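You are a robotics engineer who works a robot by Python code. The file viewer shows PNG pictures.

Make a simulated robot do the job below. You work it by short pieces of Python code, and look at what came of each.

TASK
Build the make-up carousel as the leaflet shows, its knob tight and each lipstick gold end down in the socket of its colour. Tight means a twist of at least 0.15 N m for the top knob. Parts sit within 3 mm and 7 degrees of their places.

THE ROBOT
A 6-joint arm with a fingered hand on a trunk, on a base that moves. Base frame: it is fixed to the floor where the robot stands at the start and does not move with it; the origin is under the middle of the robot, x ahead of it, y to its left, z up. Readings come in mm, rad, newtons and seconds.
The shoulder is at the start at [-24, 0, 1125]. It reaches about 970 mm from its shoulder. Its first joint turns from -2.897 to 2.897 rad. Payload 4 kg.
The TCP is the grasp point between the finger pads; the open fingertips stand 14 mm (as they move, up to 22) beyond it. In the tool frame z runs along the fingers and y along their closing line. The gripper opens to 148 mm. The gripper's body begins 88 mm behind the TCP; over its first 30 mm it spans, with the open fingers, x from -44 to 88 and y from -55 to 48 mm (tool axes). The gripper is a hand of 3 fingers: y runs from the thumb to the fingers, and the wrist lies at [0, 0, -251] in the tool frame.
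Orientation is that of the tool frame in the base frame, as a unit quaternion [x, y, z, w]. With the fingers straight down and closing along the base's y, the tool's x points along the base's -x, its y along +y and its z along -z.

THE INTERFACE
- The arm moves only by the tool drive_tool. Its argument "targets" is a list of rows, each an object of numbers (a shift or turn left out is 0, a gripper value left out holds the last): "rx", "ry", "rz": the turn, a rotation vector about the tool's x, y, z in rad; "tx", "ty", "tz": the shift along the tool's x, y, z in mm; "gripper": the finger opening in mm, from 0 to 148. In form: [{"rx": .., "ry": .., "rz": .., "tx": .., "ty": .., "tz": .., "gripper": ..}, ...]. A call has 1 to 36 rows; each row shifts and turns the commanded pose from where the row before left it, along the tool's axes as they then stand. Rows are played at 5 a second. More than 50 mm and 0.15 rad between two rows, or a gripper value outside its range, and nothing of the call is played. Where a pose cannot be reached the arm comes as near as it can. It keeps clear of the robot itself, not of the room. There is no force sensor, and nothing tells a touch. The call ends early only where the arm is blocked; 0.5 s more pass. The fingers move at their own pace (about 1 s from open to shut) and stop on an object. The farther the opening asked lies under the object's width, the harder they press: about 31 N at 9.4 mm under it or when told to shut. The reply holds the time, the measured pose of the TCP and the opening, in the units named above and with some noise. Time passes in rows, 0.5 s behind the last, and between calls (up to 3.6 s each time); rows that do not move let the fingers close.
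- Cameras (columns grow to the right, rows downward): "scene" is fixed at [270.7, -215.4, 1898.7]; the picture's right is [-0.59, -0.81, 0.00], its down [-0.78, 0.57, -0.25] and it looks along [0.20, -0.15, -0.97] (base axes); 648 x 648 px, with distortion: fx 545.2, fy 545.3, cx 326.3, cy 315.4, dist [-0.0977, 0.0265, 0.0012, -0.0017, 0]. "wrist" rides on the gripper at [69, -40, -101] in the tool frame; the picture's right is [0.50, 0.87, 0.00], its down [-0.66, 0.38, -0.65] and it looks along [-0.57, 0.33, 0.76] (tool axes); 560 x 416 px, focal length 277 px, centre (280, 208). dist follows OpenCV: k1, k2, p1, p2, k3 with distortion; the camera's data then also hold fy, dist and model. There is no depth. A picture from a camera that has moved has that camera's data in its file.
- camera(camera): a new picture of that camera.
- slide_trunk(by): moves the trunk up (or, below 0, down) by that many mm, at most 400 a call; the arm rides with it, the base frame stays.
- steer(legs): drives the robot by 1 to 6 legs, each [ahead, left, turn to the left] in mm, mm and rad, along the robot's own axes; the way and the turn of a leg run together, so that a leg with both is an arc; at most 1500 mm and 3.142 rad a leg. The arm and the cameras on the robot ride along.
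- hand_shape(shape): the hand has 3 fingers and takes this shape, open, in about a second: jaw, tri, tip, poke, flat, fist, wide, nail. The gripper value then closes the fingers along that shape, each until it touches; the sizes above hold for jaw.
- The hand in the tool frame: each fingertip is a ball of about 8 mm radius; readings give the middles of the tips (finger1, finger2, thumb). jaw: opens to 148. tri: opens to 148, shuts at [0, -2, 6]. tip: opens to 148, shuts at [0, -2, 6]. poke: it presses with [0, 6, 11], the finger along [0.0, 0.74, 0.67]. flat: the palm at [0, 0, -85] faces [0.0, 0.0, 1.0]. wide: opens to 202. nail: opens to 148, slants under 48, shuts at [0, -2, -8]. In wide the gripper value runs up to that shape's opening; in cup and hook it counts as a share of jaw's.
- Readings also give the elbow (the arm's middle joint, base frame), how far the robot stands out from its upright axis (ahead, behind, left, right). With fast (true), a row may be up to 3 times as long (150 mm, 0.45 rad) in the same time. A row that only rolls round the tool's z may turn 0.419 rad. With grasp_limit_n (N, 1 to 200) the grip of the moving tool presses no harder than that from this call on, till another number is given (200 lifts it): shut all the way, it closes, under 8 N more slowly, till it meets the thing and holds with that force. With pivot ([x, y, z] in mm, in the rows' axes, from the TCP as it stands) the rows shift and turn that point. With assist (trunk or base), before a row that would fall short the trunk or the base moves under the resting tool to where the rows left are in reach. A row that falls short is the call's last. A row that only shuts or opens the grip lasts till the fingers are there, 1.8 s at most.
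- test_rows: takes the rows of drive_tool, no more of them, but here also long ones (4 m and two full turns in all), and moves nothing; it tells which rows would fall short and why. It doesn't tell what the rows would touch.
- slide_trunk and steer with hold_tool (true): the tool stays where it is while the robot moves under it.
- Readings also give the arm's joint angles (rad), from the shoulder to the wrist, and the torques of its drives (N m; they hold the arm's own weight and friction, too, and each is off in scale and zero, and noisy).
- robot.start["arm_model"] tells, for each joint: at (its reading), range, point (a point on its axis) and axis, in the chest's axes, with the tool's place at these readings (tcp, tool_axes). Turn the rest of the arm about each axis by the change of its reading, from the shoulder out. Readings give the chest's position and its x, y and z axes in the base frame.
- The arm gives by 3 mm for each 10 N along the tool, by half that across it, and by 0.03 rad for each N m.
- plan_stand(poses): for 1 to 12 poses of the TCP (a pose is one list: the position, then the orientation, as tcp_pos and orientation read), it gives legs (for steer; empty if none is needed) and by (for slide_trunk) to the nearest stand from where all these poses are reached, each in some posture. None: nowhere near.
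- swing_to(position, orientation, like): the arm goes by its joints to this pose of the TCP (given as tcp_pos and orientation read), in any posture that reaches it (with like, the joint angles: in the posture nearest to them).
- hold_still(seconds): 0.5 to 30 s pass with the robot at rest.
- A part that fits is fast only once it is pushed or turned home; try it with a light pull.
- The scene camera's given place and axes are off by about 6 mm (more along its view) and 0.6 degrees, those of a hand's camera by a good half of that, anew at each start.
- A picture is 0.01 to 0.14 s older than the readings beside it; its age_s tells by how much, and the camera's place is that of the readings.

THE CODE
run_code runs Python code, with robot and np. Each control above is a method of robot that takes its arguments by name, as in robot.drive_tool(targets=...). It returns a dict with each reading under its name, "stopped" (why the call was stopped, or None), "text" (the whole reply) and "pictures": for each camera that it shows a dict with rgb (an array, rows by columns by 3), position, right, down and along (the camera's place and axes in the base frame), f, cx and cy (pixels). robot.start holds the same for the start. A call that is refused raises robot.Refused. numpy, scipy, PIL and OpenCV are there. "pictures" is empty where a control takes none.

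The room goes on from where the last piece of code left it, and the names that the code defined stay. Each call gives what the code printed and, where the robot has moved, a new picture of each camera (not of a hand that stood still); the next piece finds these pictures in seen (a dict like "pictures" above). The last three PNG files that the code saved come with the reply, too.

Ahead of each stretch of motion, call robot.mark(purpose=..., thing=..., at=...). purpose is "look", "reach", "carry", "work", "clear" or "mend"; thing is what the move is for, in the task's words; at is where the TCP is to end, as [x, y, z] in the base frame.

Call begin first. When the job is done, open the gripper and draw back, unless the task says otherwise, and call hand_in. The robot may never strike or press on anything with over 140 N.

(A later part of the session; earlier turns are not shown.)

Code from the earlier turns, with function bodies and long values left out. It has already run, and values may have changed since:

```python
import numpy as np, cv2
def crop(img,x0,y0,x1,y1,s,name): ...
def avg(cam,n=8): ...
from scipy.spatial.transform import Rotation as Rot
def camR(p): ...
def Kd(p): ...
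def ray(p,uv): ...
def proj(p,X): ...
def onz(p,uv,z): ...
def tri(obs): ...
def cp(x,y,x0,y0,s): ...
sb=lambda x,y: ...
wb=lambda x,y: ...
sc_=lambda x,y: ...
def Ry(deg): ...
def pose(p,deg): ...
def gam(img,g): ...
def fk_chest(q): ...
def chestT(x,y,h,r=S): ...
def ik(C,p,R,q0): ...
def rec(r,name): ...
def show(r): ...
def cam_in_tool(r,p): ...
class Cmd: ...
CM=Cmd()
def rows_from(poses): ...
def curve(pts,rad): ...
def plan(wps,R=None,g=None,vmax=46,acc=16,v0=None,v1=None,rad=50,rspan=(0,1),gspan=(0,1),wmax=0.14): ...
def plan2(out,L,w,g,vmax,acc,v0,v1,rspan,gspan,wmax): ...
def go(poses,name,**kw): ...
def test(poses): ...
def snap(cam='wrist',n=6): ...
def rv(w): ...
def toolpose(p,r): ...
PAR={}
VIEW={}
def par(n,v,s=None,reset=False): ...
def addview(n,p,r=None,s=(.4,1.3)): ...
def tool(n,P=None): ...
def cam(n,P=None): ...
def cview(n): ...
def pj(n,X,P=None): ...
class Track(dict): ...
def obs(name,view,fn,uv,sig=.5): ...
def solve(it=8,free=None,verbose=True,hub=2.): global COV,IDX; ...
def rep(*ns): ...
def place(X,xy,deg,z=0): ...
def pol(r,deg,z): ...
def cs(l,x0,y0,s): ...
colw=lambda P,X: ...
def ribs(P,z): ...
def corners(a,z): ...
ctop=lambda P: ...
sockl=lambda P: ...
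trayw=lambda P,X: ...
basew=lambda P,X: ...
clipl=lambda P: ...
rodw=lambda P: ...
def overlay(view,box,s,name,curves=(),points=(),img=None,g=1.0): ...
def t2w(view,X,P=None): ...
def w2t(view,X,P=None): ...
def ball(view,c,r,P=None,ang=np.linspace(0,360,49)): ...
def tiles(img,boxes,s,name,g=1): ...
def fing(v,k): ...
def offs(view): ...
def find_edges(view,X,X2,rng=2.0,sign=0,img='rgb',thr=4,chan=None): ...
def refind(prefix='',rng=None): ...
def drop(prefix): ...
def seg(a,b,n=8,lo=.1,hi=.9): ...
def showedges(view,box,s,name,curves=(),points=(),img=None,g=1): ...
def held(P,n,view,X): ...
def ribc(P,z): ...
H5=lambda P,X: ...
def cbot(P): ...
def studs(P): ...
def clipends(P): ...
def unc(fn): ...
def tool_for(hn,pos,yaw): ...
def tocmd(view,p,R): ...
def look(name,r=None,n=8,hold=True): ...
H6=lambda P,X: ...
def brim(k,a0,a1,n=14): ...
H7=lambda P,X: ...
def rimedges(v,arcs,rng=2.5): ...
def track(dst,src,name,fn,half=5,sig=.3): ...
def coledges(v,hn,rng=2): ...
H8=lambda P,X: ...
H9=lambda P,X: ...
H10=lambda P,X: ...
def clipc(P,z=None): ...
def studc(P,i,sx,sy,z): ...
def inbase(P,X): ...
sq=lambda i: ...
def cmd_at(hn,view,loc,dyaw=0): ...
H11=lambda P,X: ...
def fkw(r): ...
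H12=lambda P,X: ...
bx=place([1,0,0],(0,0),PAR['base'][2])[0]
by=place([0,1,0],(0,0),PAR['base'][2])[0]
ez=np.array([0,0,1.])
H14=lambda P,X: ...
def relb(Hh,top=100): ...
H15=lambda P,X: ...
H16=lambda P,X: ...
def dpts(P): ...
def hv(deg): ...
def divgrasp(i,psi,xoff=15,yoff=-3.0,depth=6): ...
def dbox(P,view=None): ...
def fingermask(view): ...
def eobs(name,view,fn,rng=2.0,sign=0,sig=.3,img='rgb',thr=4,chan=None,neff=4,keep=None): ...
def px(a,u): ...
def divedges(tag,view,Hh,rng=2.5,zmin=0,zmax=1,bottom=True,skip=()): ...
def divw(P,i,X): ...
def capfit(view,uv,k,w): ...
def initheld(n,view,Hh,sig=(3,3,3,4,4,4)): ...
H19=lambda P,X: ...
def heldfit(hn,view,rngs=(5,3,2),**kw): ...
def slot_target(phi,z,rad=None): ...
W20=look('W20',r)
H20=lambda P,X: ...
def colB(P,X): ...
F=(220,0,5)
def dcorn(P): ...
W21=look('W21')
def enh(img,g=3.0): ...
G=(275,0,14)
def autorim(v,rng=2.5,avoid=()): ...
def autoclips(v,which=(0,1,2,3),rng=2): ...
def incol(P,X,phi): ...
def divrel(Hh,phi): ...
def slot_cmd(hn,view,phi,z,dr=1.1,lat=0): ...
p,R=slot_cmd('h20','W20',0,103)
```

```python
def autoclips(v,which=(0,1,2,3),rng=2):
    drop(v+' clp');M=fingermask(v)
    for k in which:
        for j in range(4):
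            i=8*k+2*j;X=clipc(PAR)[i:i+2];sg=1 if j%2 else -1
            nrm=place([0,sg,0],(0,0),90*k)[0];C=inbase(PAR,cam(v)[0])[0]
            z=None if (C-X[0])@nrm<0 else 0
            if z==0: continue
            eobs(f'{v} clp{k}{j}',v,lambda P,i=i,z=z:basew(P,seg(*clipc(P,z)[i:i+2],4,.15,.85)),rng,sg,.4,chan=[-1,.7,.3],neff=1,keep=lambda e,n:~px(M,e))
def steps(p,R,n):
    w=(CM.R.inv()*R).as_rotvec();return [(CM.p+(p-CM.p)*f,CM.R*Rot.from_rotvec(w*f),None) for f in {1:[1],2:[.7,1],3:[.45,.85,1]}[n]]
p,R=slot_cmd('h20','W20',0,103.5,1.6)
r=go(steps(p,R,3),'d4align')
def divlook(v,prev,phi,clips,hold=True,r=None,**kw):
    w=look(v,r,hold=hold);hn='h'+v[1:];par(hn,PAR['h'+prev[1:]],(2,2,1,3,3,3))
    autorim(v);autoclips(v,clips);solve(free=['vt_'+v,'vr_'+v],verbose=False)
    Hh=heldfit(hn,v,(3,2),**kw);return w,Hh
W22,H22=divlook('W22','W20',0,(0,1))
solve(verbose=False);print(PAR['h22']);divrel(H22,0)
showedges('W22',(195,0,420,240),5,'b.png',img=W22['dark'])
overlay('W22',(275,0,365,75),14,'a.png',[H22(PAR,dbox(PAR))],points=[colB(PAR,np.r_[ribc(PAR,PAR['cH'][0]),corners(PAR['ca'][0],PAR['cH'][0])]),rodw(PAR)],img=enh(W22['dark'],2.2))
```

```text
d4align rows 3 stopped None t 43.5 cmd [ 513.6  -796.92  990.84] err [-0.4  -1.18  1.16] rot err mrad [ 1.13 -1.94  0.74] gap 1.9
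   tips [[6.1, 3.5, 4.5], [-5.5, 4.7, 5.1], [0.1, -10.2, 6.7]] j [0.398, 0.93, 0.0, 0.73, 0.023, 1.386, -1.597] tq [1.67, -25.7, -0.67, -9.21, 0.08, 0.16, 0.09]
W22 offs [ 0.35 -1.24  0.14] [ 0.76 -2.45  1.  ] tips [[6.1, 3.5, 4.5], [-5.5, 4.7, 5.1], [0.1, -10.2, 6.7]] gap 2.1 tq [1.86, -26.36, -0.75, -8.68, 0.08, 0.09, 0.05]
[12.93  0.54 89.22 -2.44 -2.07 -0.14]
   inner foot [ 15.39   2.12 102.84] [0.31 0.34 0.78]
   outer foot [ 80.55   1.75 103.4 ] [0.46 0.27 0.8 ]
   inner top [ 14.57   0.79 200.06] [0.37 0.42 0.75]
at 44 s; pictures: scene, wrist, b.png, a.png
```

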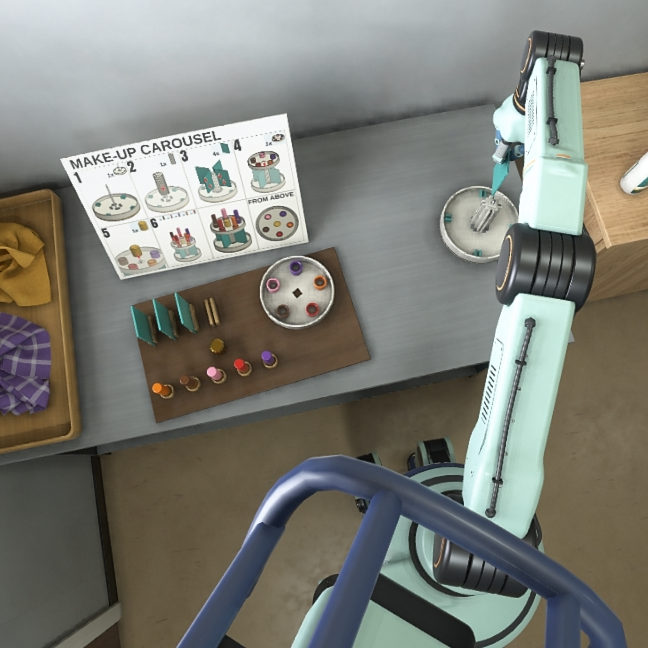

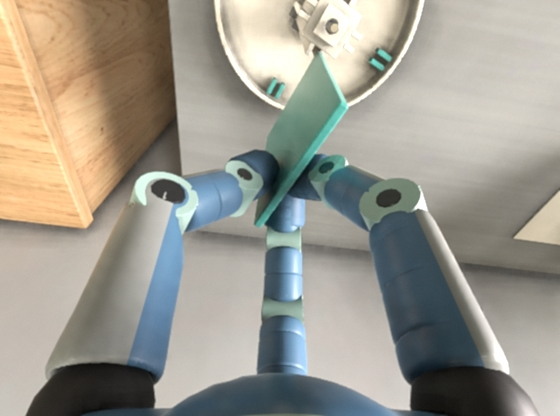

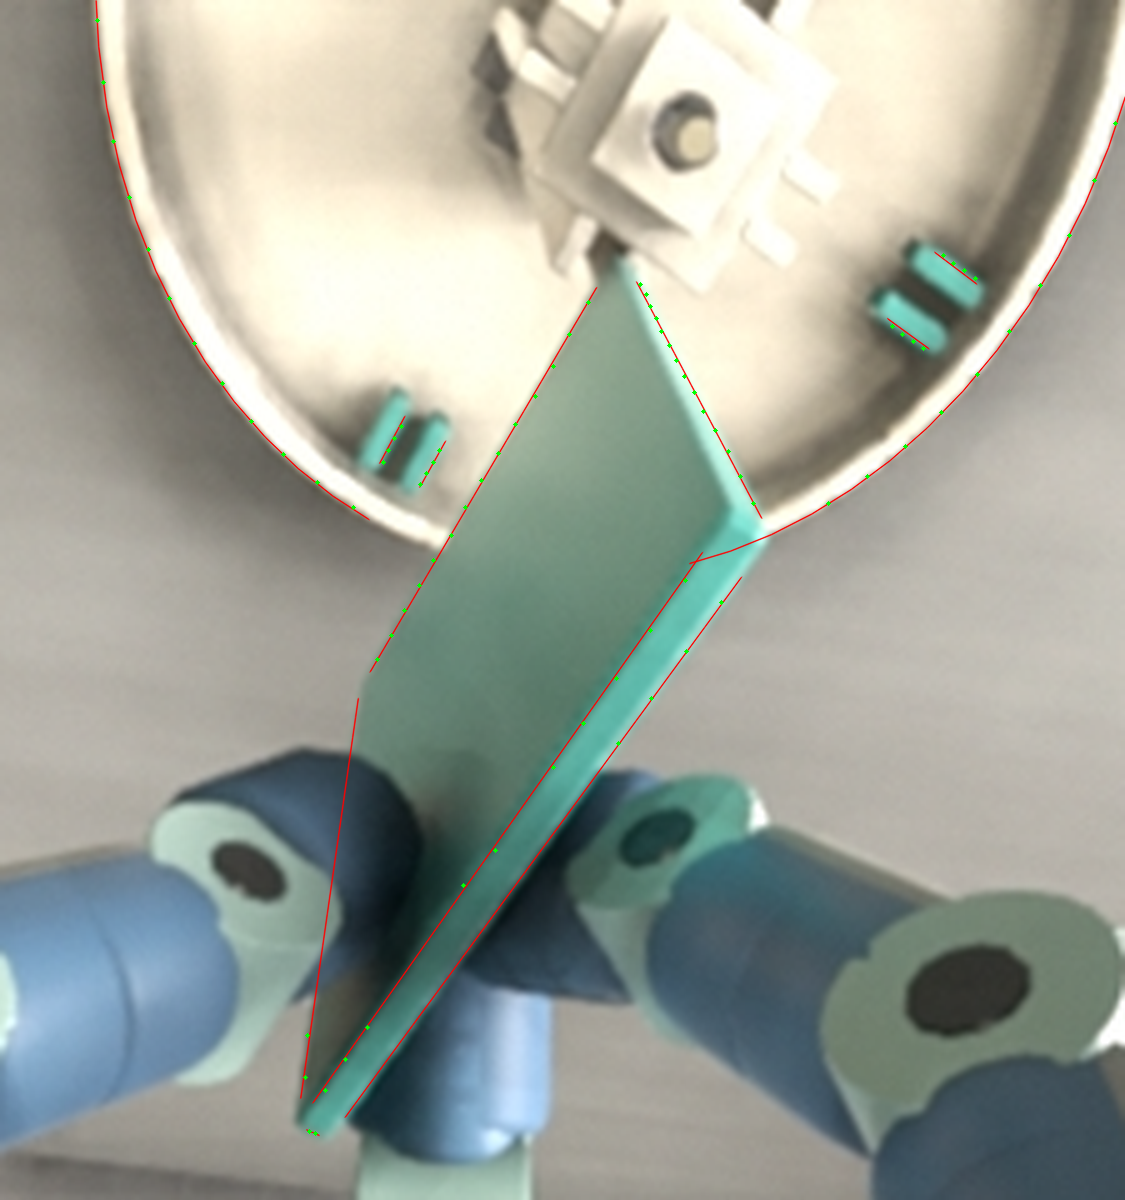

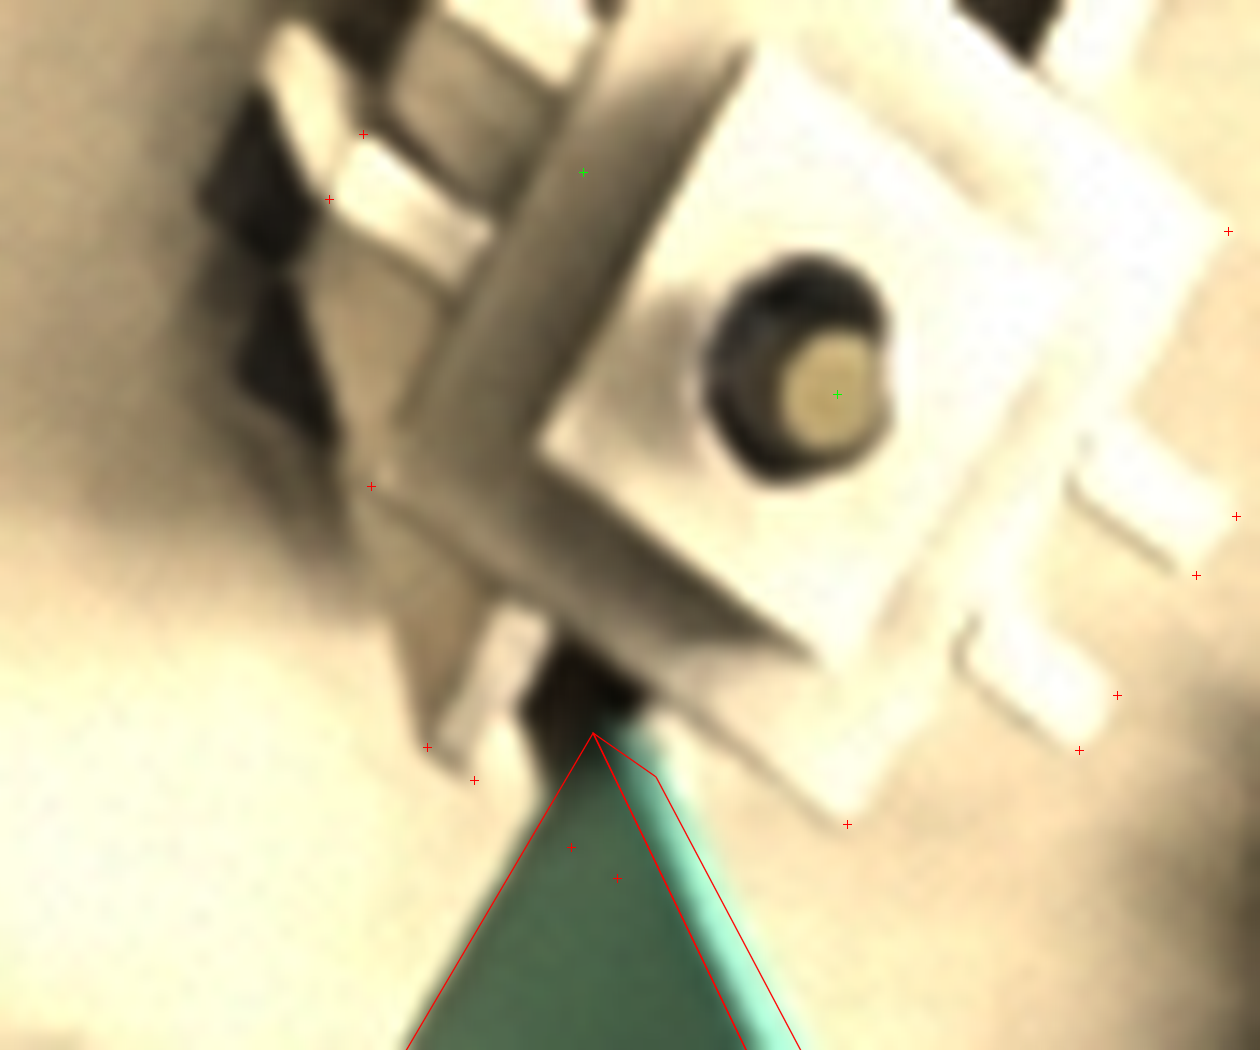

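```python
p,R=slot_cmd('h22','W22',0,103.0,1.9);print(p-CM.p,(R*CM.R.inv()).as_rotvec())
r=go(steps(p,R,2),'d4align2',grasp_limit_n=200)
W23,H23=divlook('W23','W22',0,(0,1))
solve(verbose=False);print(PAR['h23']);divrel(H23,0)
overlay('W23',(275,0,365,75),14,'a.png',[H23(PAR,dbox(PAR))],points=[colB(PAR,np.r_[ribc(PAR,PAR['cH'][0]),corners(PAR['ca'][0],PAR['cH'][0])]),rodw(PAR)],img=enh(W23['dark'],1.5))
```

```text
[-0.44 -0.46 -0.29] [-0.    0.02  0.01]
d4align2 rows 2 stopped None t 44.8 cmd [ 513.16 -797.38  990.54] err [ 0.14 -1.02  1.06] rot err mrad [-1.73 -1.92 -0.2 ] gap 3.1
   tips [[5.1, 5.7, 4.2], [-3.7, 5.0, 5.5], [-0.1, -9.2, 5.1]] j [0.393, 0.937, 0.0, 0.717, 0.005, 1.396, -1.593] tq [1.88, -27.25, -0.78, -8.7, 0.1, -0.01, 0.11]
W23 offs [ 0.89 -0.95  1.54] [-1.97 -3.77 -0.23] tips [[5.1, 5.7, 4.2], [-3.7, 5.0, 5.5], [-0.1, -9.2, 5.1]] gap 3.1 tq [1.83, -26.09, -0.85, -8.74, 0.05, 0.12, 0.08]
[12.12  0.58 88.47 -2.32 -3.07 -2.31]
   inner foot [ 15.02  -1.06 104.02] [0.78 1.83 0.94]
   outer foot [ 80.12   1.39 105.22] [0.85 1.7  0.83]
   inner top [ 13.21  -0.78 201.27] [0.42 0.67 0.92]
at 45 s; pictures: scene, wrist, a.png
```

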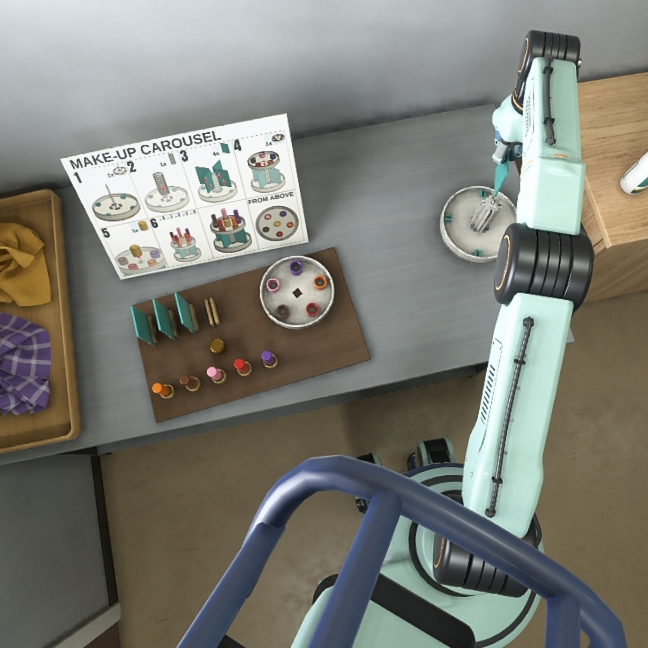

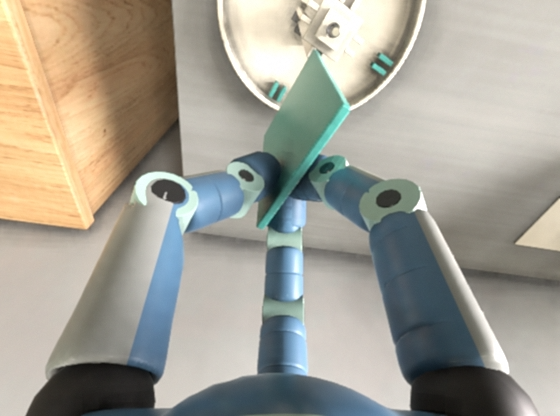

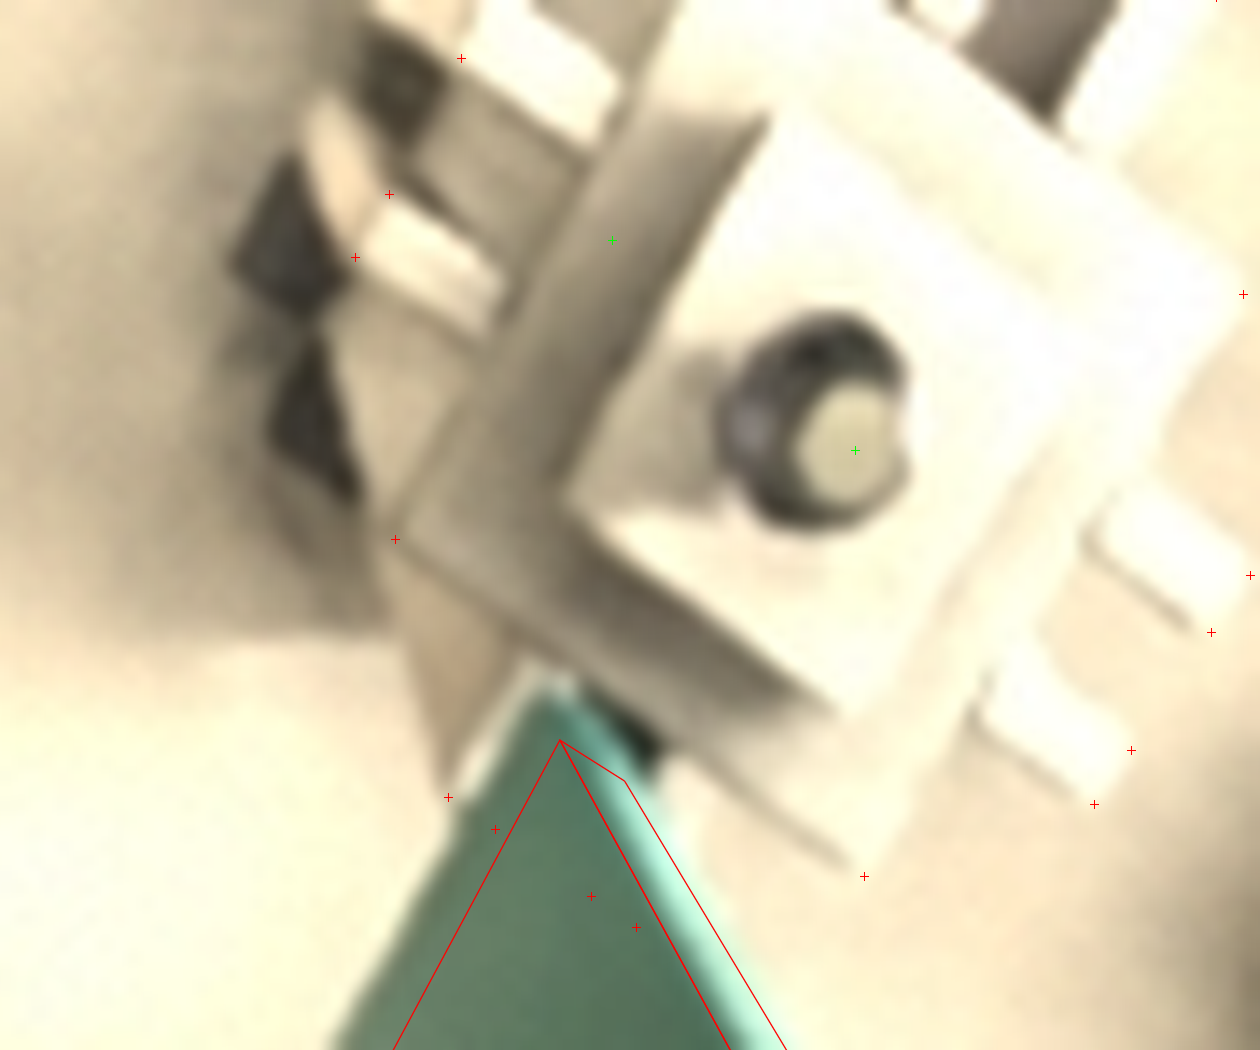

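```python
heldfit('h23','W23',(6,4,2));solve(verbose=False);print(PAR['h23']);divrel(H23,0)
W24,H24=divlook('W24','W23',0,(0,1))
solve(verbose=False);print(PAR['h24']);divrel(H24,0)
showedges('W24',(195,0,420,240),5,'b.png',img=W24['dark'])
```

```text
[12.98 -2.15 88.9  -0.12 -1.89 -0.36]
   inner foot [ 13.98  -2.79 104.27] [0.31 0.33 0.77]
   outer foot [ 79.13  -2.54 104.17] [0.46 0.26 0.79]
   inner top [ 14.08   1.32 201.45] [0.36 0.42 0.74]
W24 offs [ 0.89 -0.95  1.54] [-1.96 -3.77 -0.22] tips [[5.1, 5.7, 4.2], [-3.7, 5.0, 5.5], [-0.1, -9.2, 5.1]] gap 3.1 tq [1.69, -26.41, -0.7, -8.65, 0.03, 0.1, 0.07]
[12.97 -2.18 88.88 -0.09 -1.87 -0.34]
   inner foot [ 13.91  -2.85 104.5 ] [0.31 0.33 0.76]
   outer foot [ 79.1   -2.59 104.39] [0.45 0.26 0.78]
   inner top [ 14.03   1.3  201.65] [0.36 0.42 0.73]
at 46 s; pictures: scene, wrist, b.png
```

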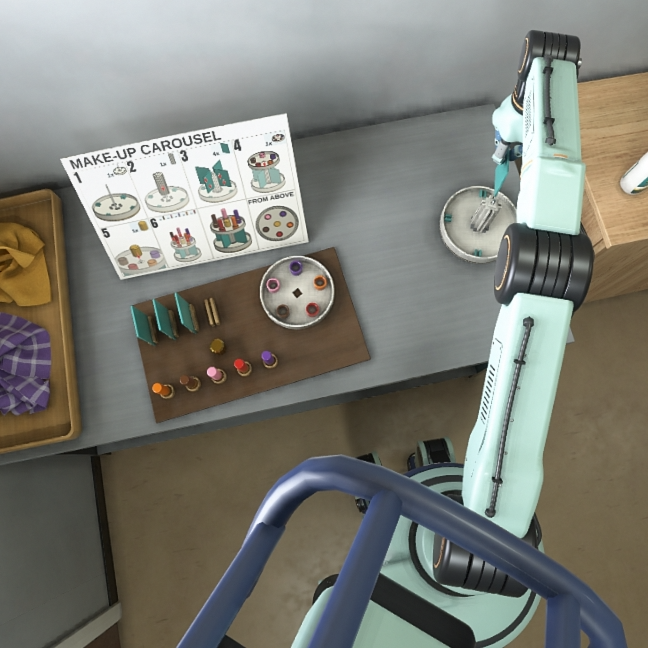

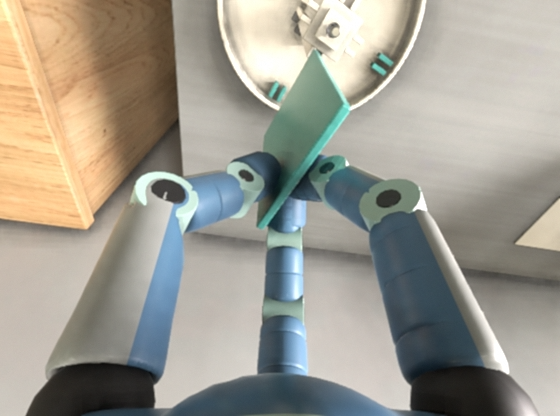

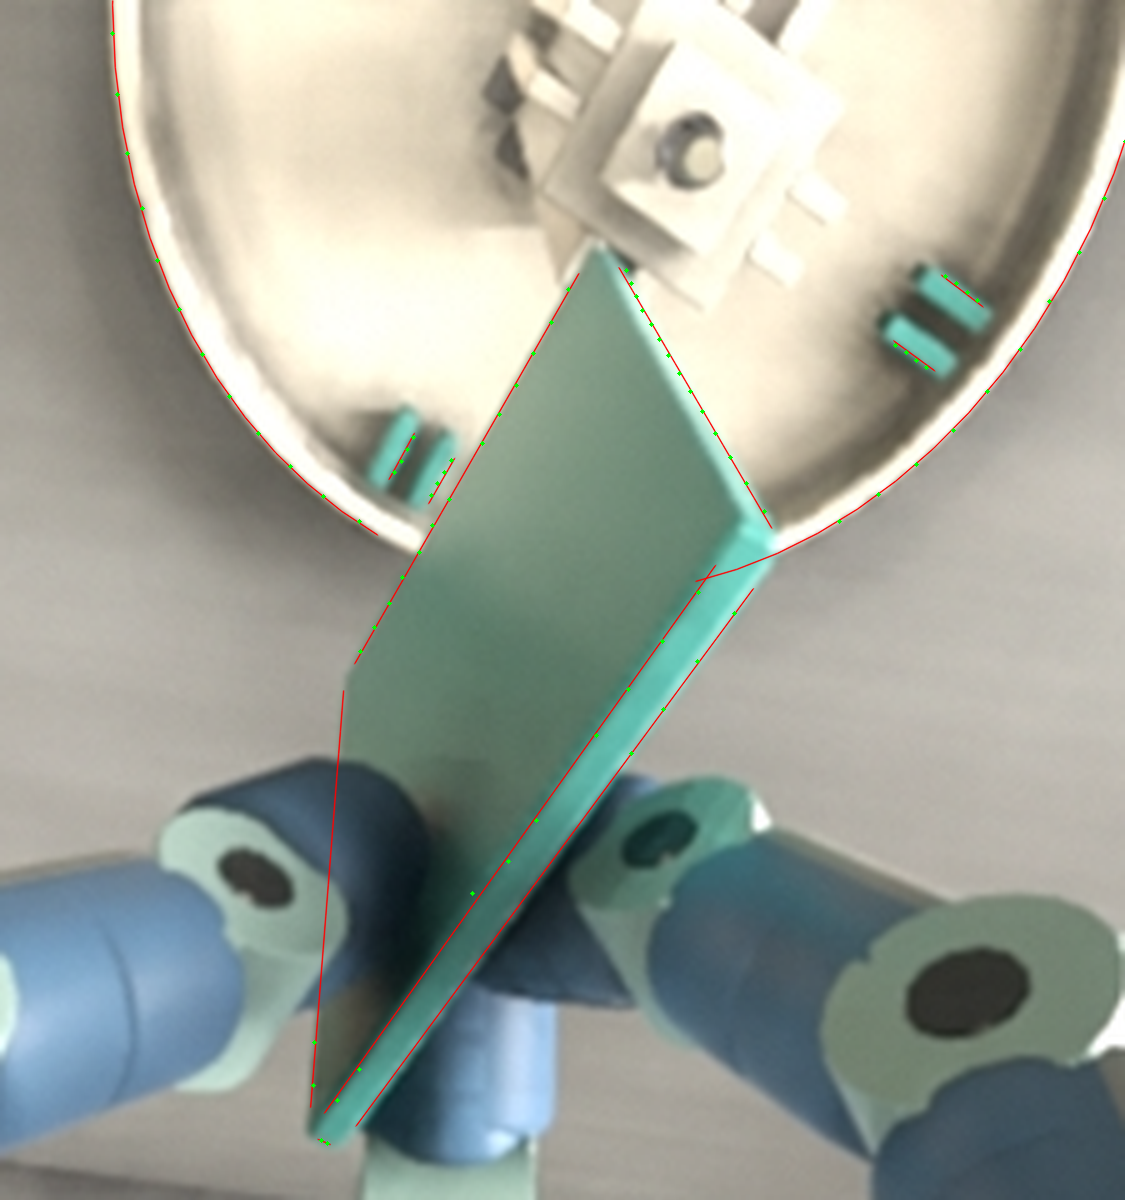

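```python
p,R=slot_cmd('h24','W24',0,102.5,1.9);print(p-CM.p,(R*CM.R.inv()).as_rotvec())
r=go(steps(p,R,2),'d4align3')
def divlook(v,prev,phi,clips,hold=True,r=None,**kw):
    w=look(v,r,hold=hold);hn='h'+v[1:];par(hn,PAR['h'+prev[1:]],(2,2,1,3,3,3))
    autorim(v);autoclips(v,clips);solve(free=['vt_'+v,'vr_'+v],verbose=False)
    Hh=heldfit(hn,v,(5,3,2),**kw);return w,Hh
W25,H25=divlook('W25','W24',0,(0,1))
solve(verbose=False);print(PAR['h25']);divrel(H25,0)
overlay('W25',(275,0,365,75),14,'a.png',[H25(PAR,dbox(PAR))],points=[colB(PAR,np.r_[ribc(PAR,PAR['cH'][0]),corners(PAR['ca'][0],PAR['cH'][0])]),rodw(PAR)],img=enh(W25['dark'],1.5))
```

```text
[-0.33 -1.25 -1.74] [ 0.03 -0.03 -0.  ]
d4align3 rows 2 stopped None t 46.5 cmd [ 512.83 -798.63  988.8 ] err [ 0.97 -0.57  0.6 ] rot err mrad [ 3.43  2.32 -3.27] gap 3.1
   tips [[5.1, 5.7, 4.2], [-3.7, 5.0, 5.5], [-0.1, -9.2, 5.1]] j [0.41, 0.953, 0.0, 0.691, 0.051, 1.417, -1.611] tq [1.89, -26.5, -0.96, -8.68, 0.15, 0.09, 0.08]
W25 offs [ 0.94 -0.75  0.77] [ 3.41  1.84 -4.06] tips [[5.1, 5.7, 4.2], [-3.7, 5.0, 5.5], [-0.1, -9.2, 5.1]] gap 3.1 tq [1.77, -26.22, -0.73, -8.73, 0.05, 0.15, 0.06]
[12.69 -2.26 88.94 -0.02 -2.09 -0.32]
   inner foot [ 14.81   0.37 102.28] [0.31 0.34 0.76]
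   outer foot [ 80.01   0.08 102.08] [0.45 0.27 0.78]
   inner top [ 15.11   0.5  199.53] [0.36 0.43 0.72]
at 47 s; pictures: scene, wrist, a.png
```

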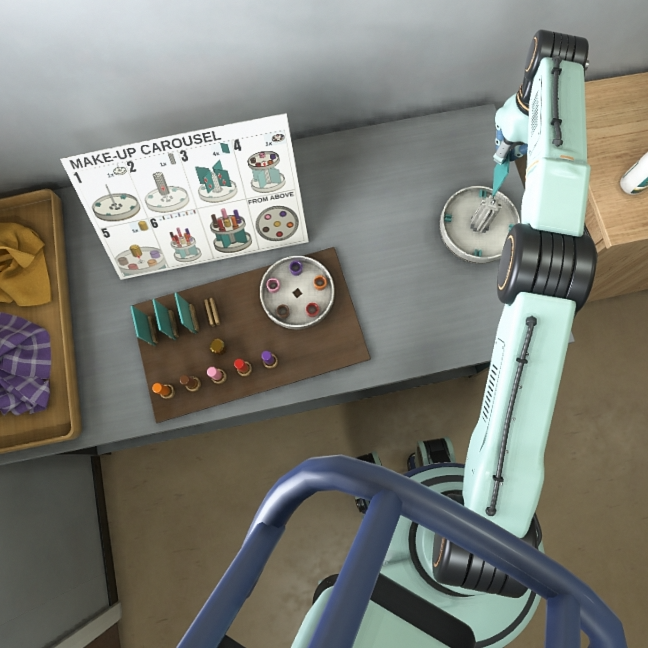

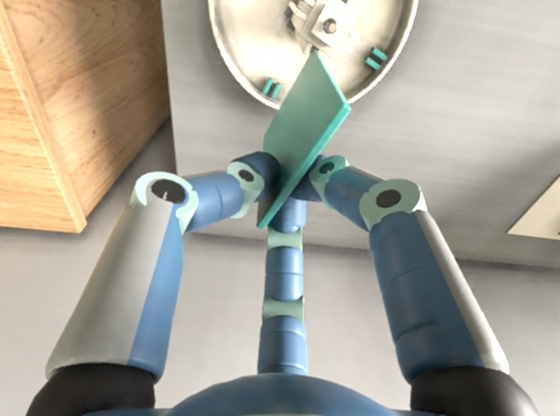

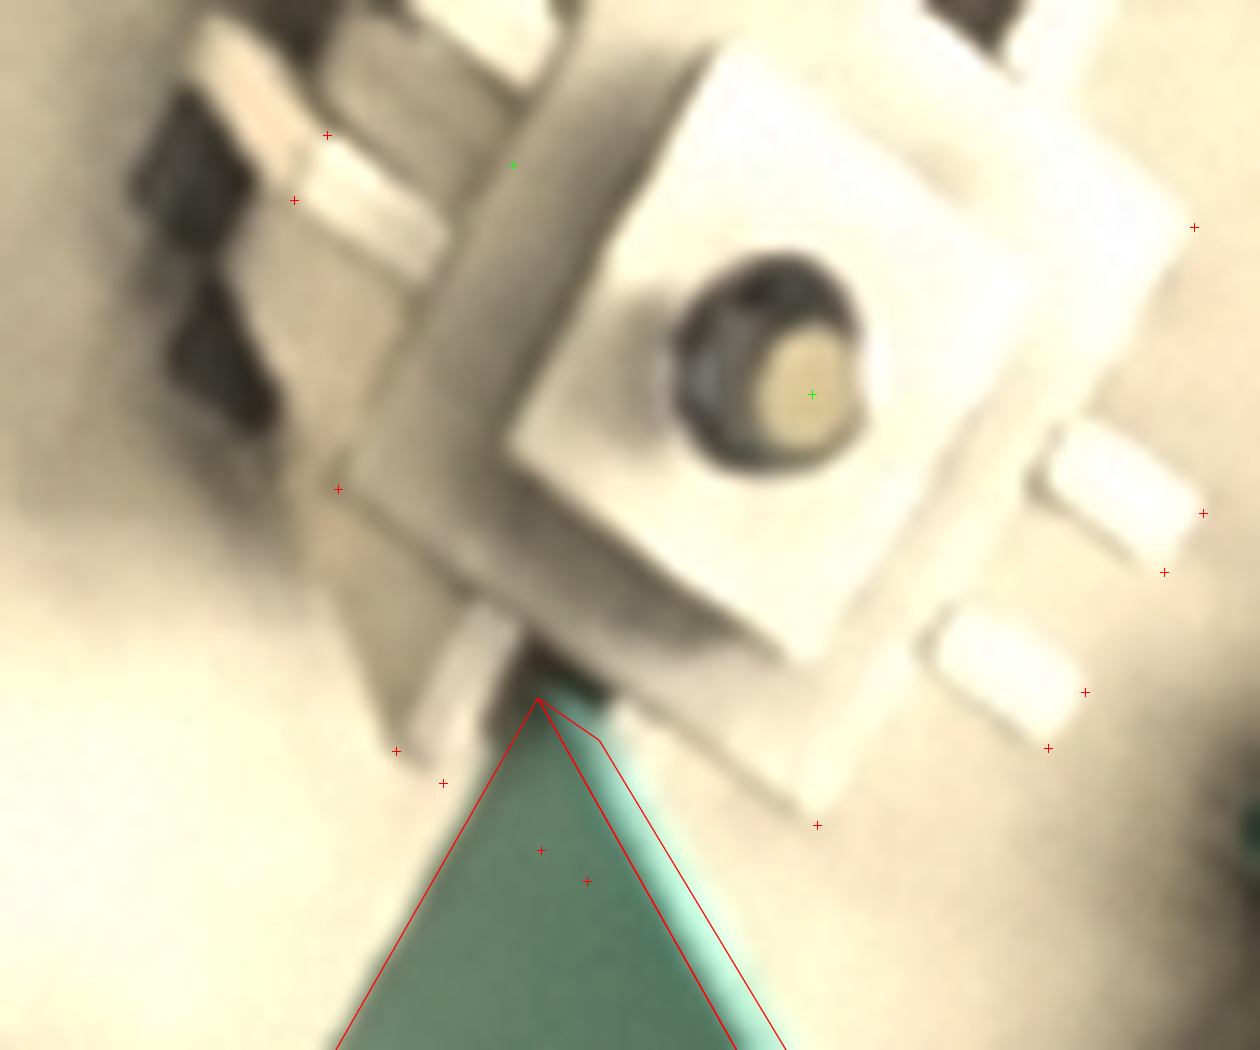

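```python
p0=CM.p-0.3*by
r=go([(p0-z*ez,CM.R,None) for z in (1,3,6,9)],'d4start')
W26,H26=divlook('W26','W25',0,(0,1),hold=False,r=r)
solve(verbose=False);print(PAR['h26']);divrel(H26,0)
overlay('W26',(275,0,365,75),14,'a.png',[H26(PAR,dbox(PAR))],points=[colB(PAR,np.r_[ribc(PAR,PAR['cH'][0]),corners(PAR['ca'][0],PAR['cH'][0])]),rodw(PAR)],img=enh(W26['dark'],1.5))
```

```text
d4start rows 4 stopped None t 48.2 cmd [ 512.62 -798.85  979.8 ] err [-0.42 -0.65  1.6 ] rot err mrad [ 3.43  2.32 -3.27] gap 3.1
   tips [[5.1, 5.7, 4.2], [-3.7, 5.0, 5.5], [-0.1, -9.2, 5.1]] j [0.41, 0.956, 0.0, 0.714, 0.051, 1.391, -1.611] tq [1.43, -26.16, -0.67, -9.08, 0.09, 0.11, 0.06]
W26 offs [-0.   -0.37  0.31] [ 3.37  2.06 -3.65] tips [[5.1, 5.7, 4.2], [-3.7, 5.0, 5.5], [-0.1, -9.2, 5.1]] gap 3.1 tq [1.43, -26.16, -0.67, -9.08, 0.09, 0.11, 0.06]
[12.88 -2.24 88.87 -0.09 -1.96 -0.24]
   inner foot [13.72  0.13 92.79] [0.3  0.33 0.75]
   outer foot [78.91 -0.24 92.43] [0.44 0.26 0.77]
   inner top [ 14.24   0.09 190.02] [0.36 0.42 0.71]
at 48 s; pictures: scene, wrist, a.png
```

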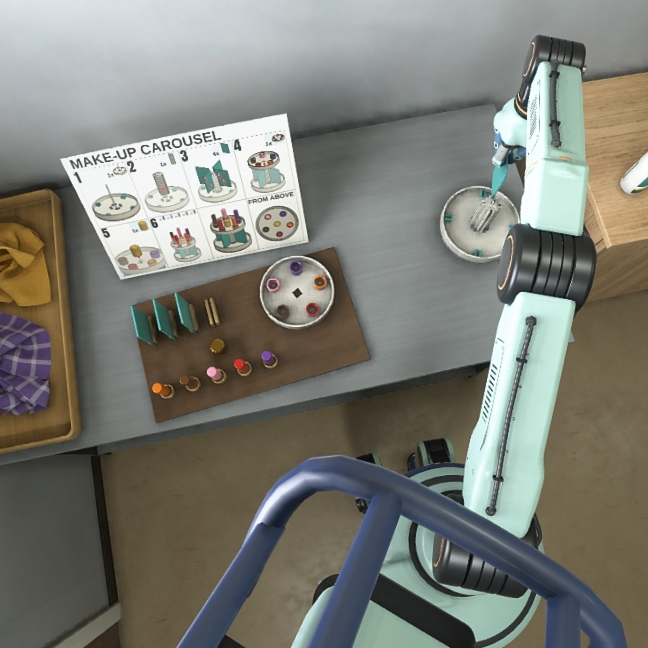

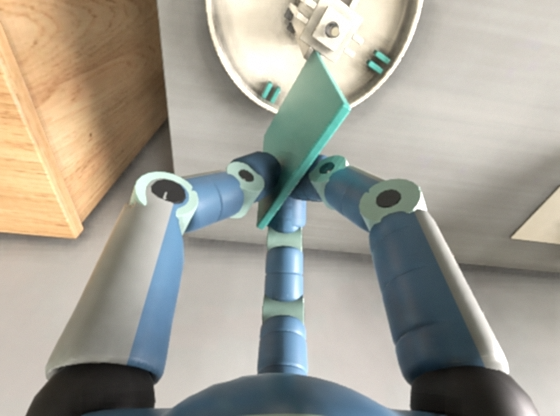

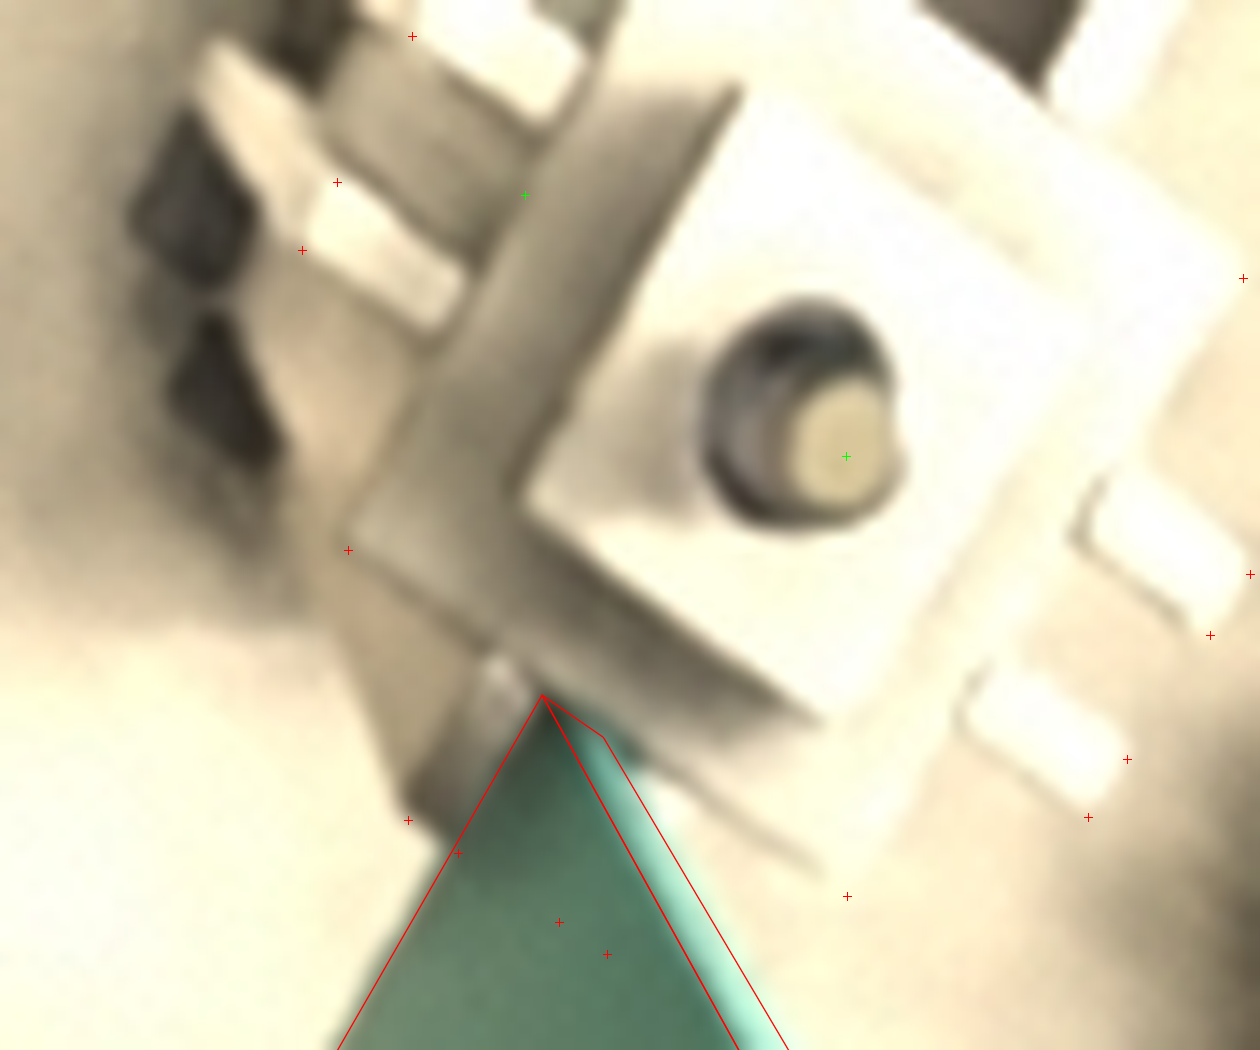

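```python
ps=plan([CM.p+0.3*bx-81.3*ez],vmax=20,acc=6)
r=go(ps,'d4slide')
def divlook2(v,prev,phi,clips,hold=False,r=None,**kw):
    w=look(v,r,hold=hold);hn='h'+v[1:];par(hn,PAR['h'+prev[1:]],(2,2,1,3,3,3))
    autorim(v);autoclips(v,clips);solve(free=['vt_'+v,'vr_'+v],verbose=False)
    Hh=heldfit(hn,v,(4,2),**kw);solve(verbose=False);print(PAR[hn]);divrel(Hh,phi);return w,Hh
W27,H27=divlook2('W27','W26',0,(1,3),r=r,skip=('2-+',))
showedges('W27',(180,0,420,240),5,'b.png',[H27(PAR,dbox(PAR))],[basew(PAR,clipc(PAR)),rodw(PAR)],img=W27['dark'])
```

```text
d4slide rows 7 stopped None t 50.0 cmd [ 512.83 -799.06  898.5 ] err [0.47 0.56 0.3 ] rot err mrad [ 1.1  -3.21 -3.31] gap 3.1
   tips [[5.1, 5.7, 4.2], [-3.7, 5.0, 5.5], [-0.1, -9.2, 5.1]] j [0.403, 1.028, 0.0, 0.803, 0.054, 1.222, -1.614] tq [1.91, -26.62, -0.77, -8.32, 0.06, 0.06, 0.03]
W27 offs [ 1.   -0.14  0.63] [ 0.41 -3.01 -3.03] tips [[5.1, 5.7, 4.2], [-3.7, 5.0, 5.5], [-0.1, -9.2, 5.1]] gap 3.1 tq [1.91, -26.62, -0.77, -8.32, 0.06, 0.06, 0.03]
[13.38 -2.37 89.19  0.11 -1.15 -0.67]
   inner foot [14.72  0.39 11.5 ] [0.8  0.42 1.04]
   outer foot [79.85  0.5  10.57] [0.76 0.34 1.33]
   inner top [ 16.03   0.58 108.72] [1.11 0.5  1.  ]
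at 50 s; pictures: scene, wrist, b.png
```

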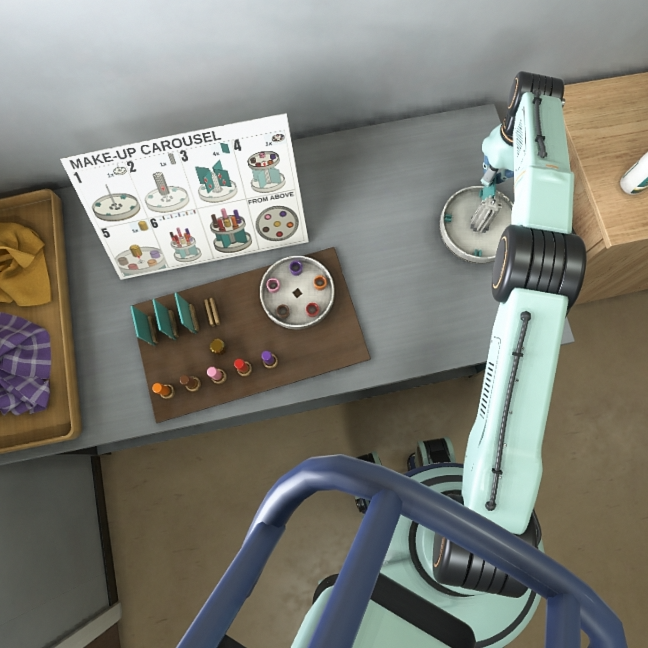

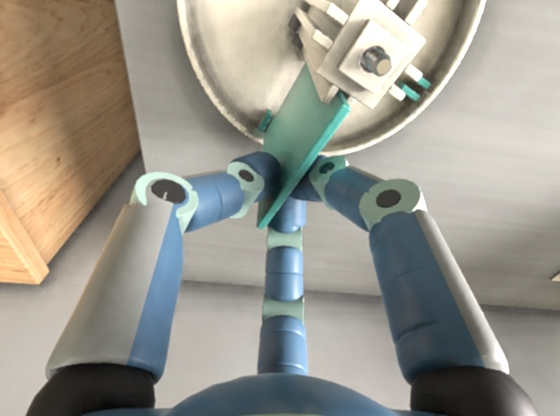

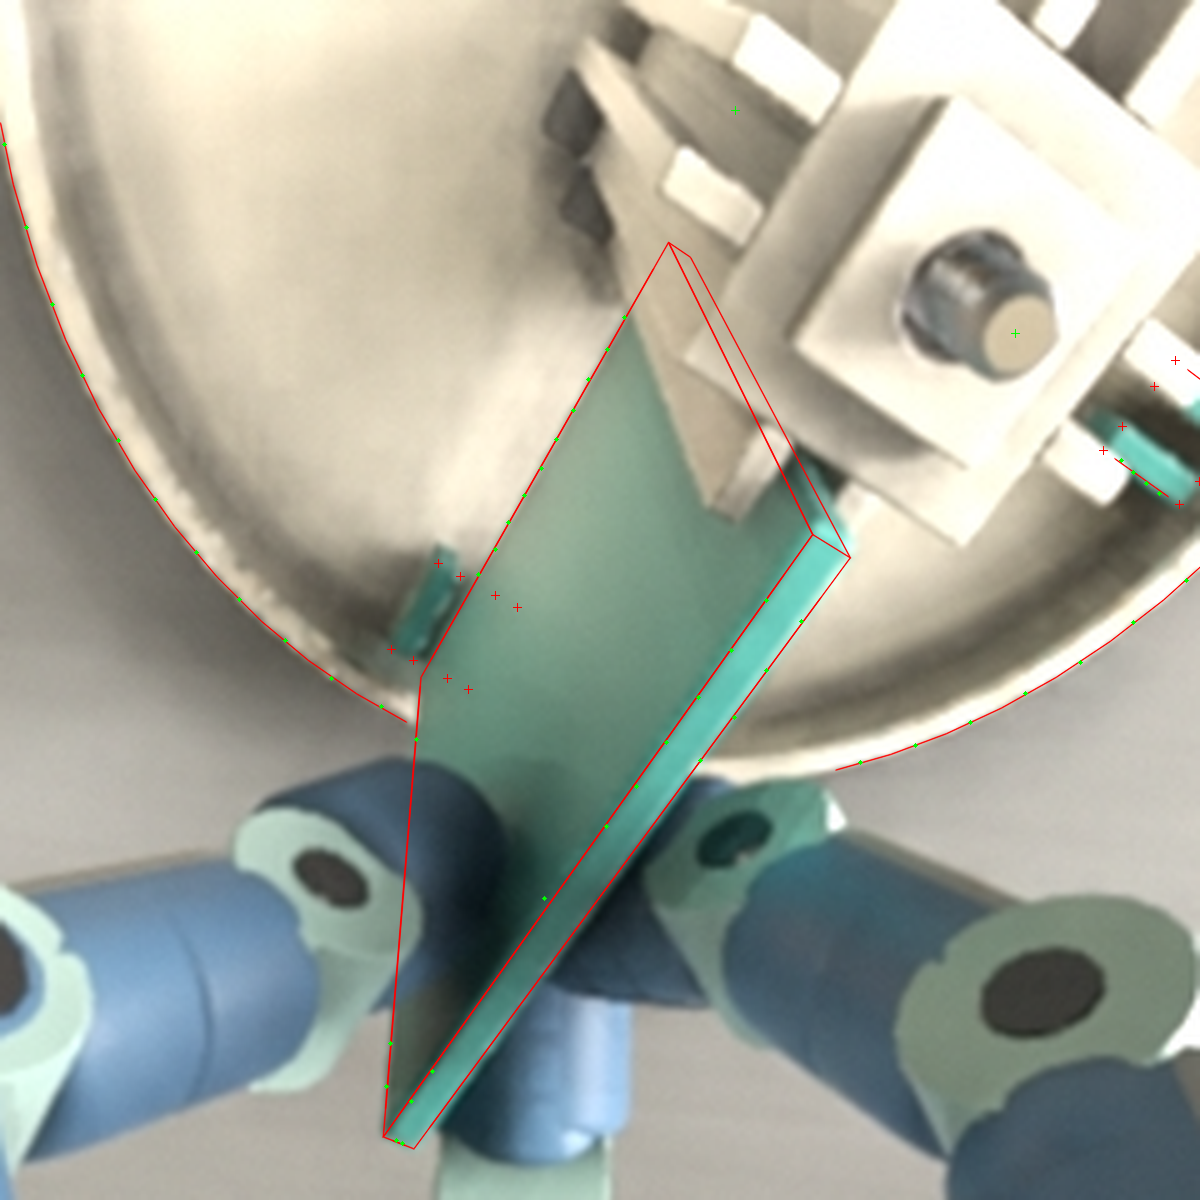

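```python
divrel(lambda P,X:held(P,'h26','W27',X),0)
p0=CM.p-0.3*by-0.5*bx
r=go([(p0-z*ez,CM.R,None) for z in (2,5.5,9,12,13.5)],'d4seat')
W28,H28=divlook2('W28','W26',0,(1,3),r=r,skip=('2-+',))
showedges('W28',(180,0,420,240),5,'b.png',[H28(PAR,dbox(PAR))],[basew(PAR,clipc(PAR)),rodw(PAR)],img=W28['dark'])
```

```text
inner foot [15.25  0.78 11.38] [0.38 0.4  0.69]
   outer foot [80.39  0.39 11.38] [0.42 0.25 0.72]
   inner top [ 15.19   0.64 108.62] [0.3  0.38 0.64]
d4seat rows 5 stopped None t 51.2 cmd [ 512.27 -798.91  885.  ] err [ 0.93 -0.49  1.8 ] rot err mrad [-1.52 -4.28 -3.29] gap 3.1
   tips [[5.1, 5.7, 4.2], [-3.7, 5.0, 5.5], [-0.1, -9.2, 5.1]] j [0.403, 1.044, 0.0, 0.808, 0.054, 1.201, -1.614] tq [1.62, -24.6, -0.72, -7.36, 0.11, -0.02, 0.09]
W28 offs [ 1.39 -0.93  1.66] [-1.37 -3.52 -3.22] tips [[5.1, 5.7, 4.2], [-3.7, 5.0, 5.5], [-0.1, -9.2, 5.1]] gap 3.1 tq [1.62, -24.6, -0.72, -7.36, 0.11, -0.02, 0.09]
[13.97 -2.53 89.37  0.25 -0.39 -0.95]
   inner foot [13.84 -0.1  -0.68] [0.81 0.44 1.04]
   outer foot [78.92  0.32 -2.41] [0.76 0.34 1.33]
   inner top [16.35  0.36 96.53] [1.14 0.49 0.99]
at 51 s; pictures: scene, wrist, b.png
```

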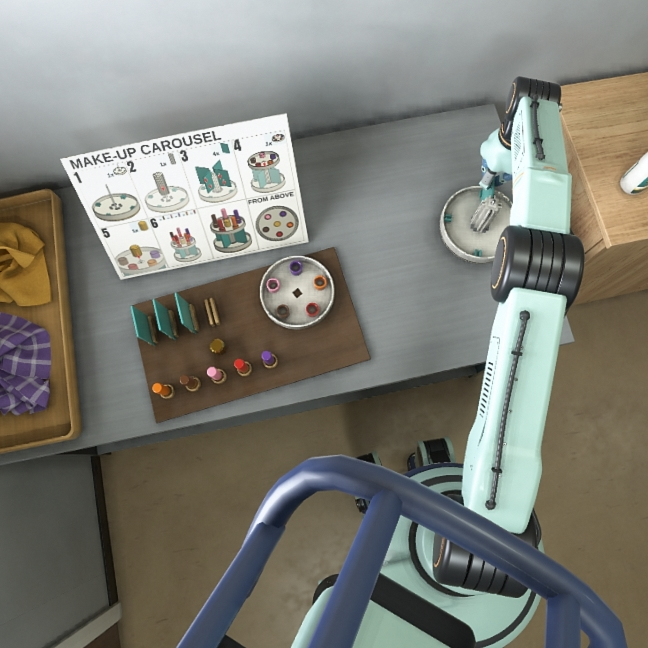

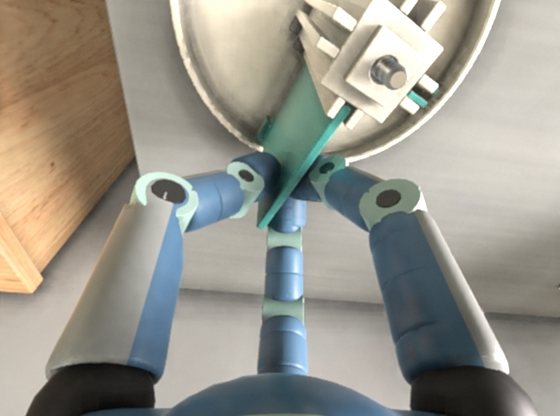

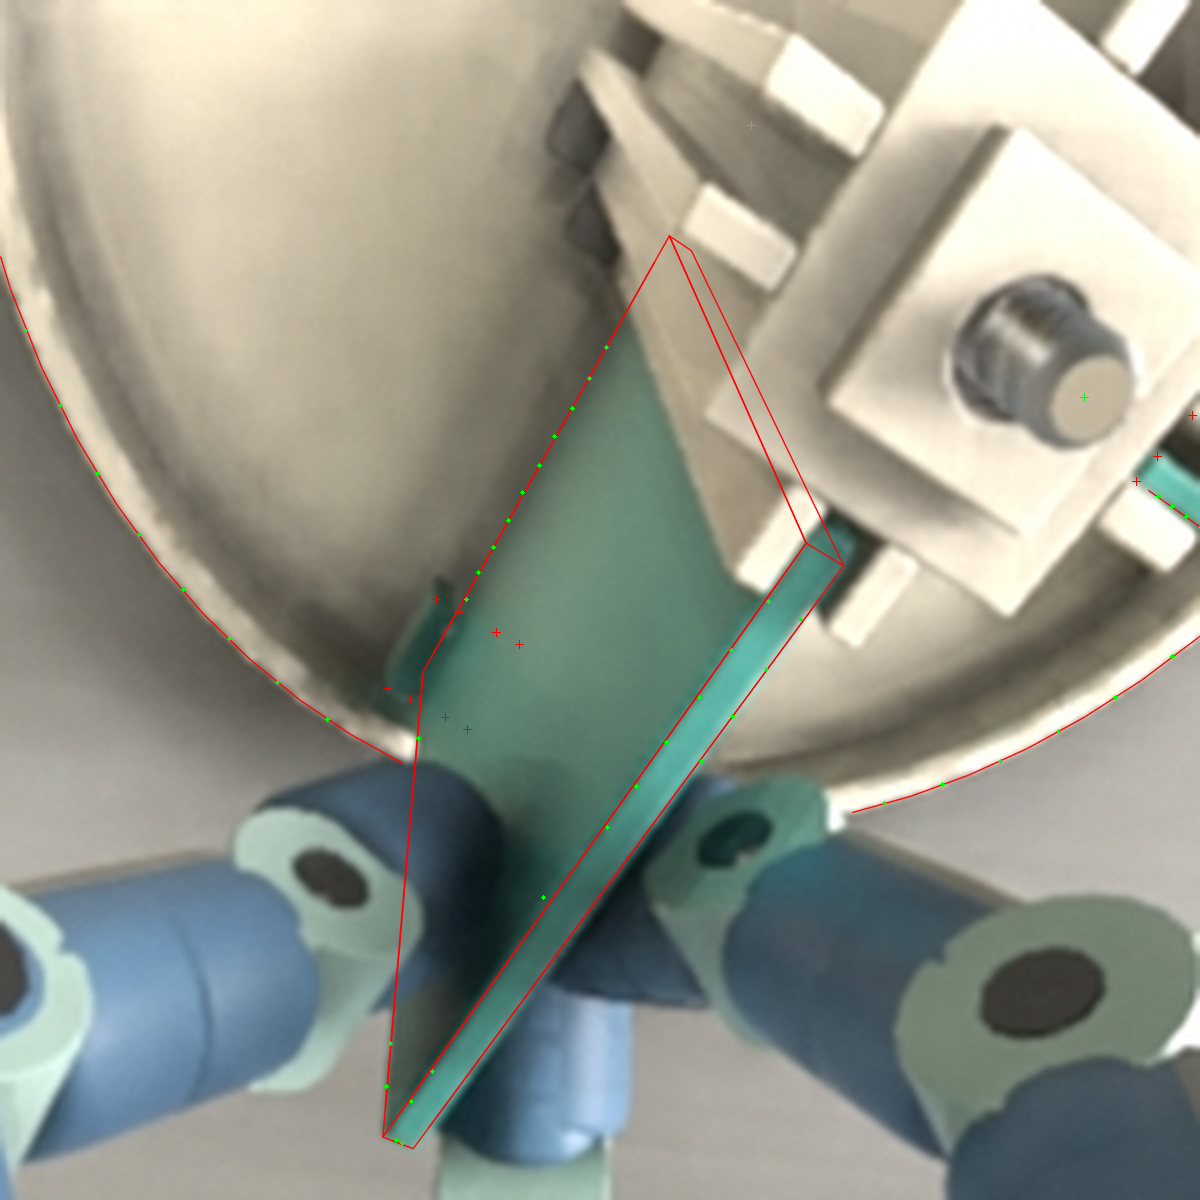

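```python
drop('W27 h');drop('W28 h')
H=(220,30,5)
obs('W18 d3','W18',lambda P:divw(P,3,dpts(P)[[0,2]]),cs([(568,1110),(744,250)],*H),.6)
obs('W19 d3','W19',lambda P:divw(P,3,dpts(P)[[0,2]]),cs([(572,1133),(745,256)],*H),.6)
overlay('W18',(340,60,560,300),5.5,'a.png',[divw(PAR,i,dbox(PAR)) for i in (3,2,1)])
overlay('W17',(330,55,520,245),6,'b.png',[divw(PAR,i,dbox(PAR)) for i in (3,2,1)])
```

```text
at 51 s; pictures: a.png, b.png
```

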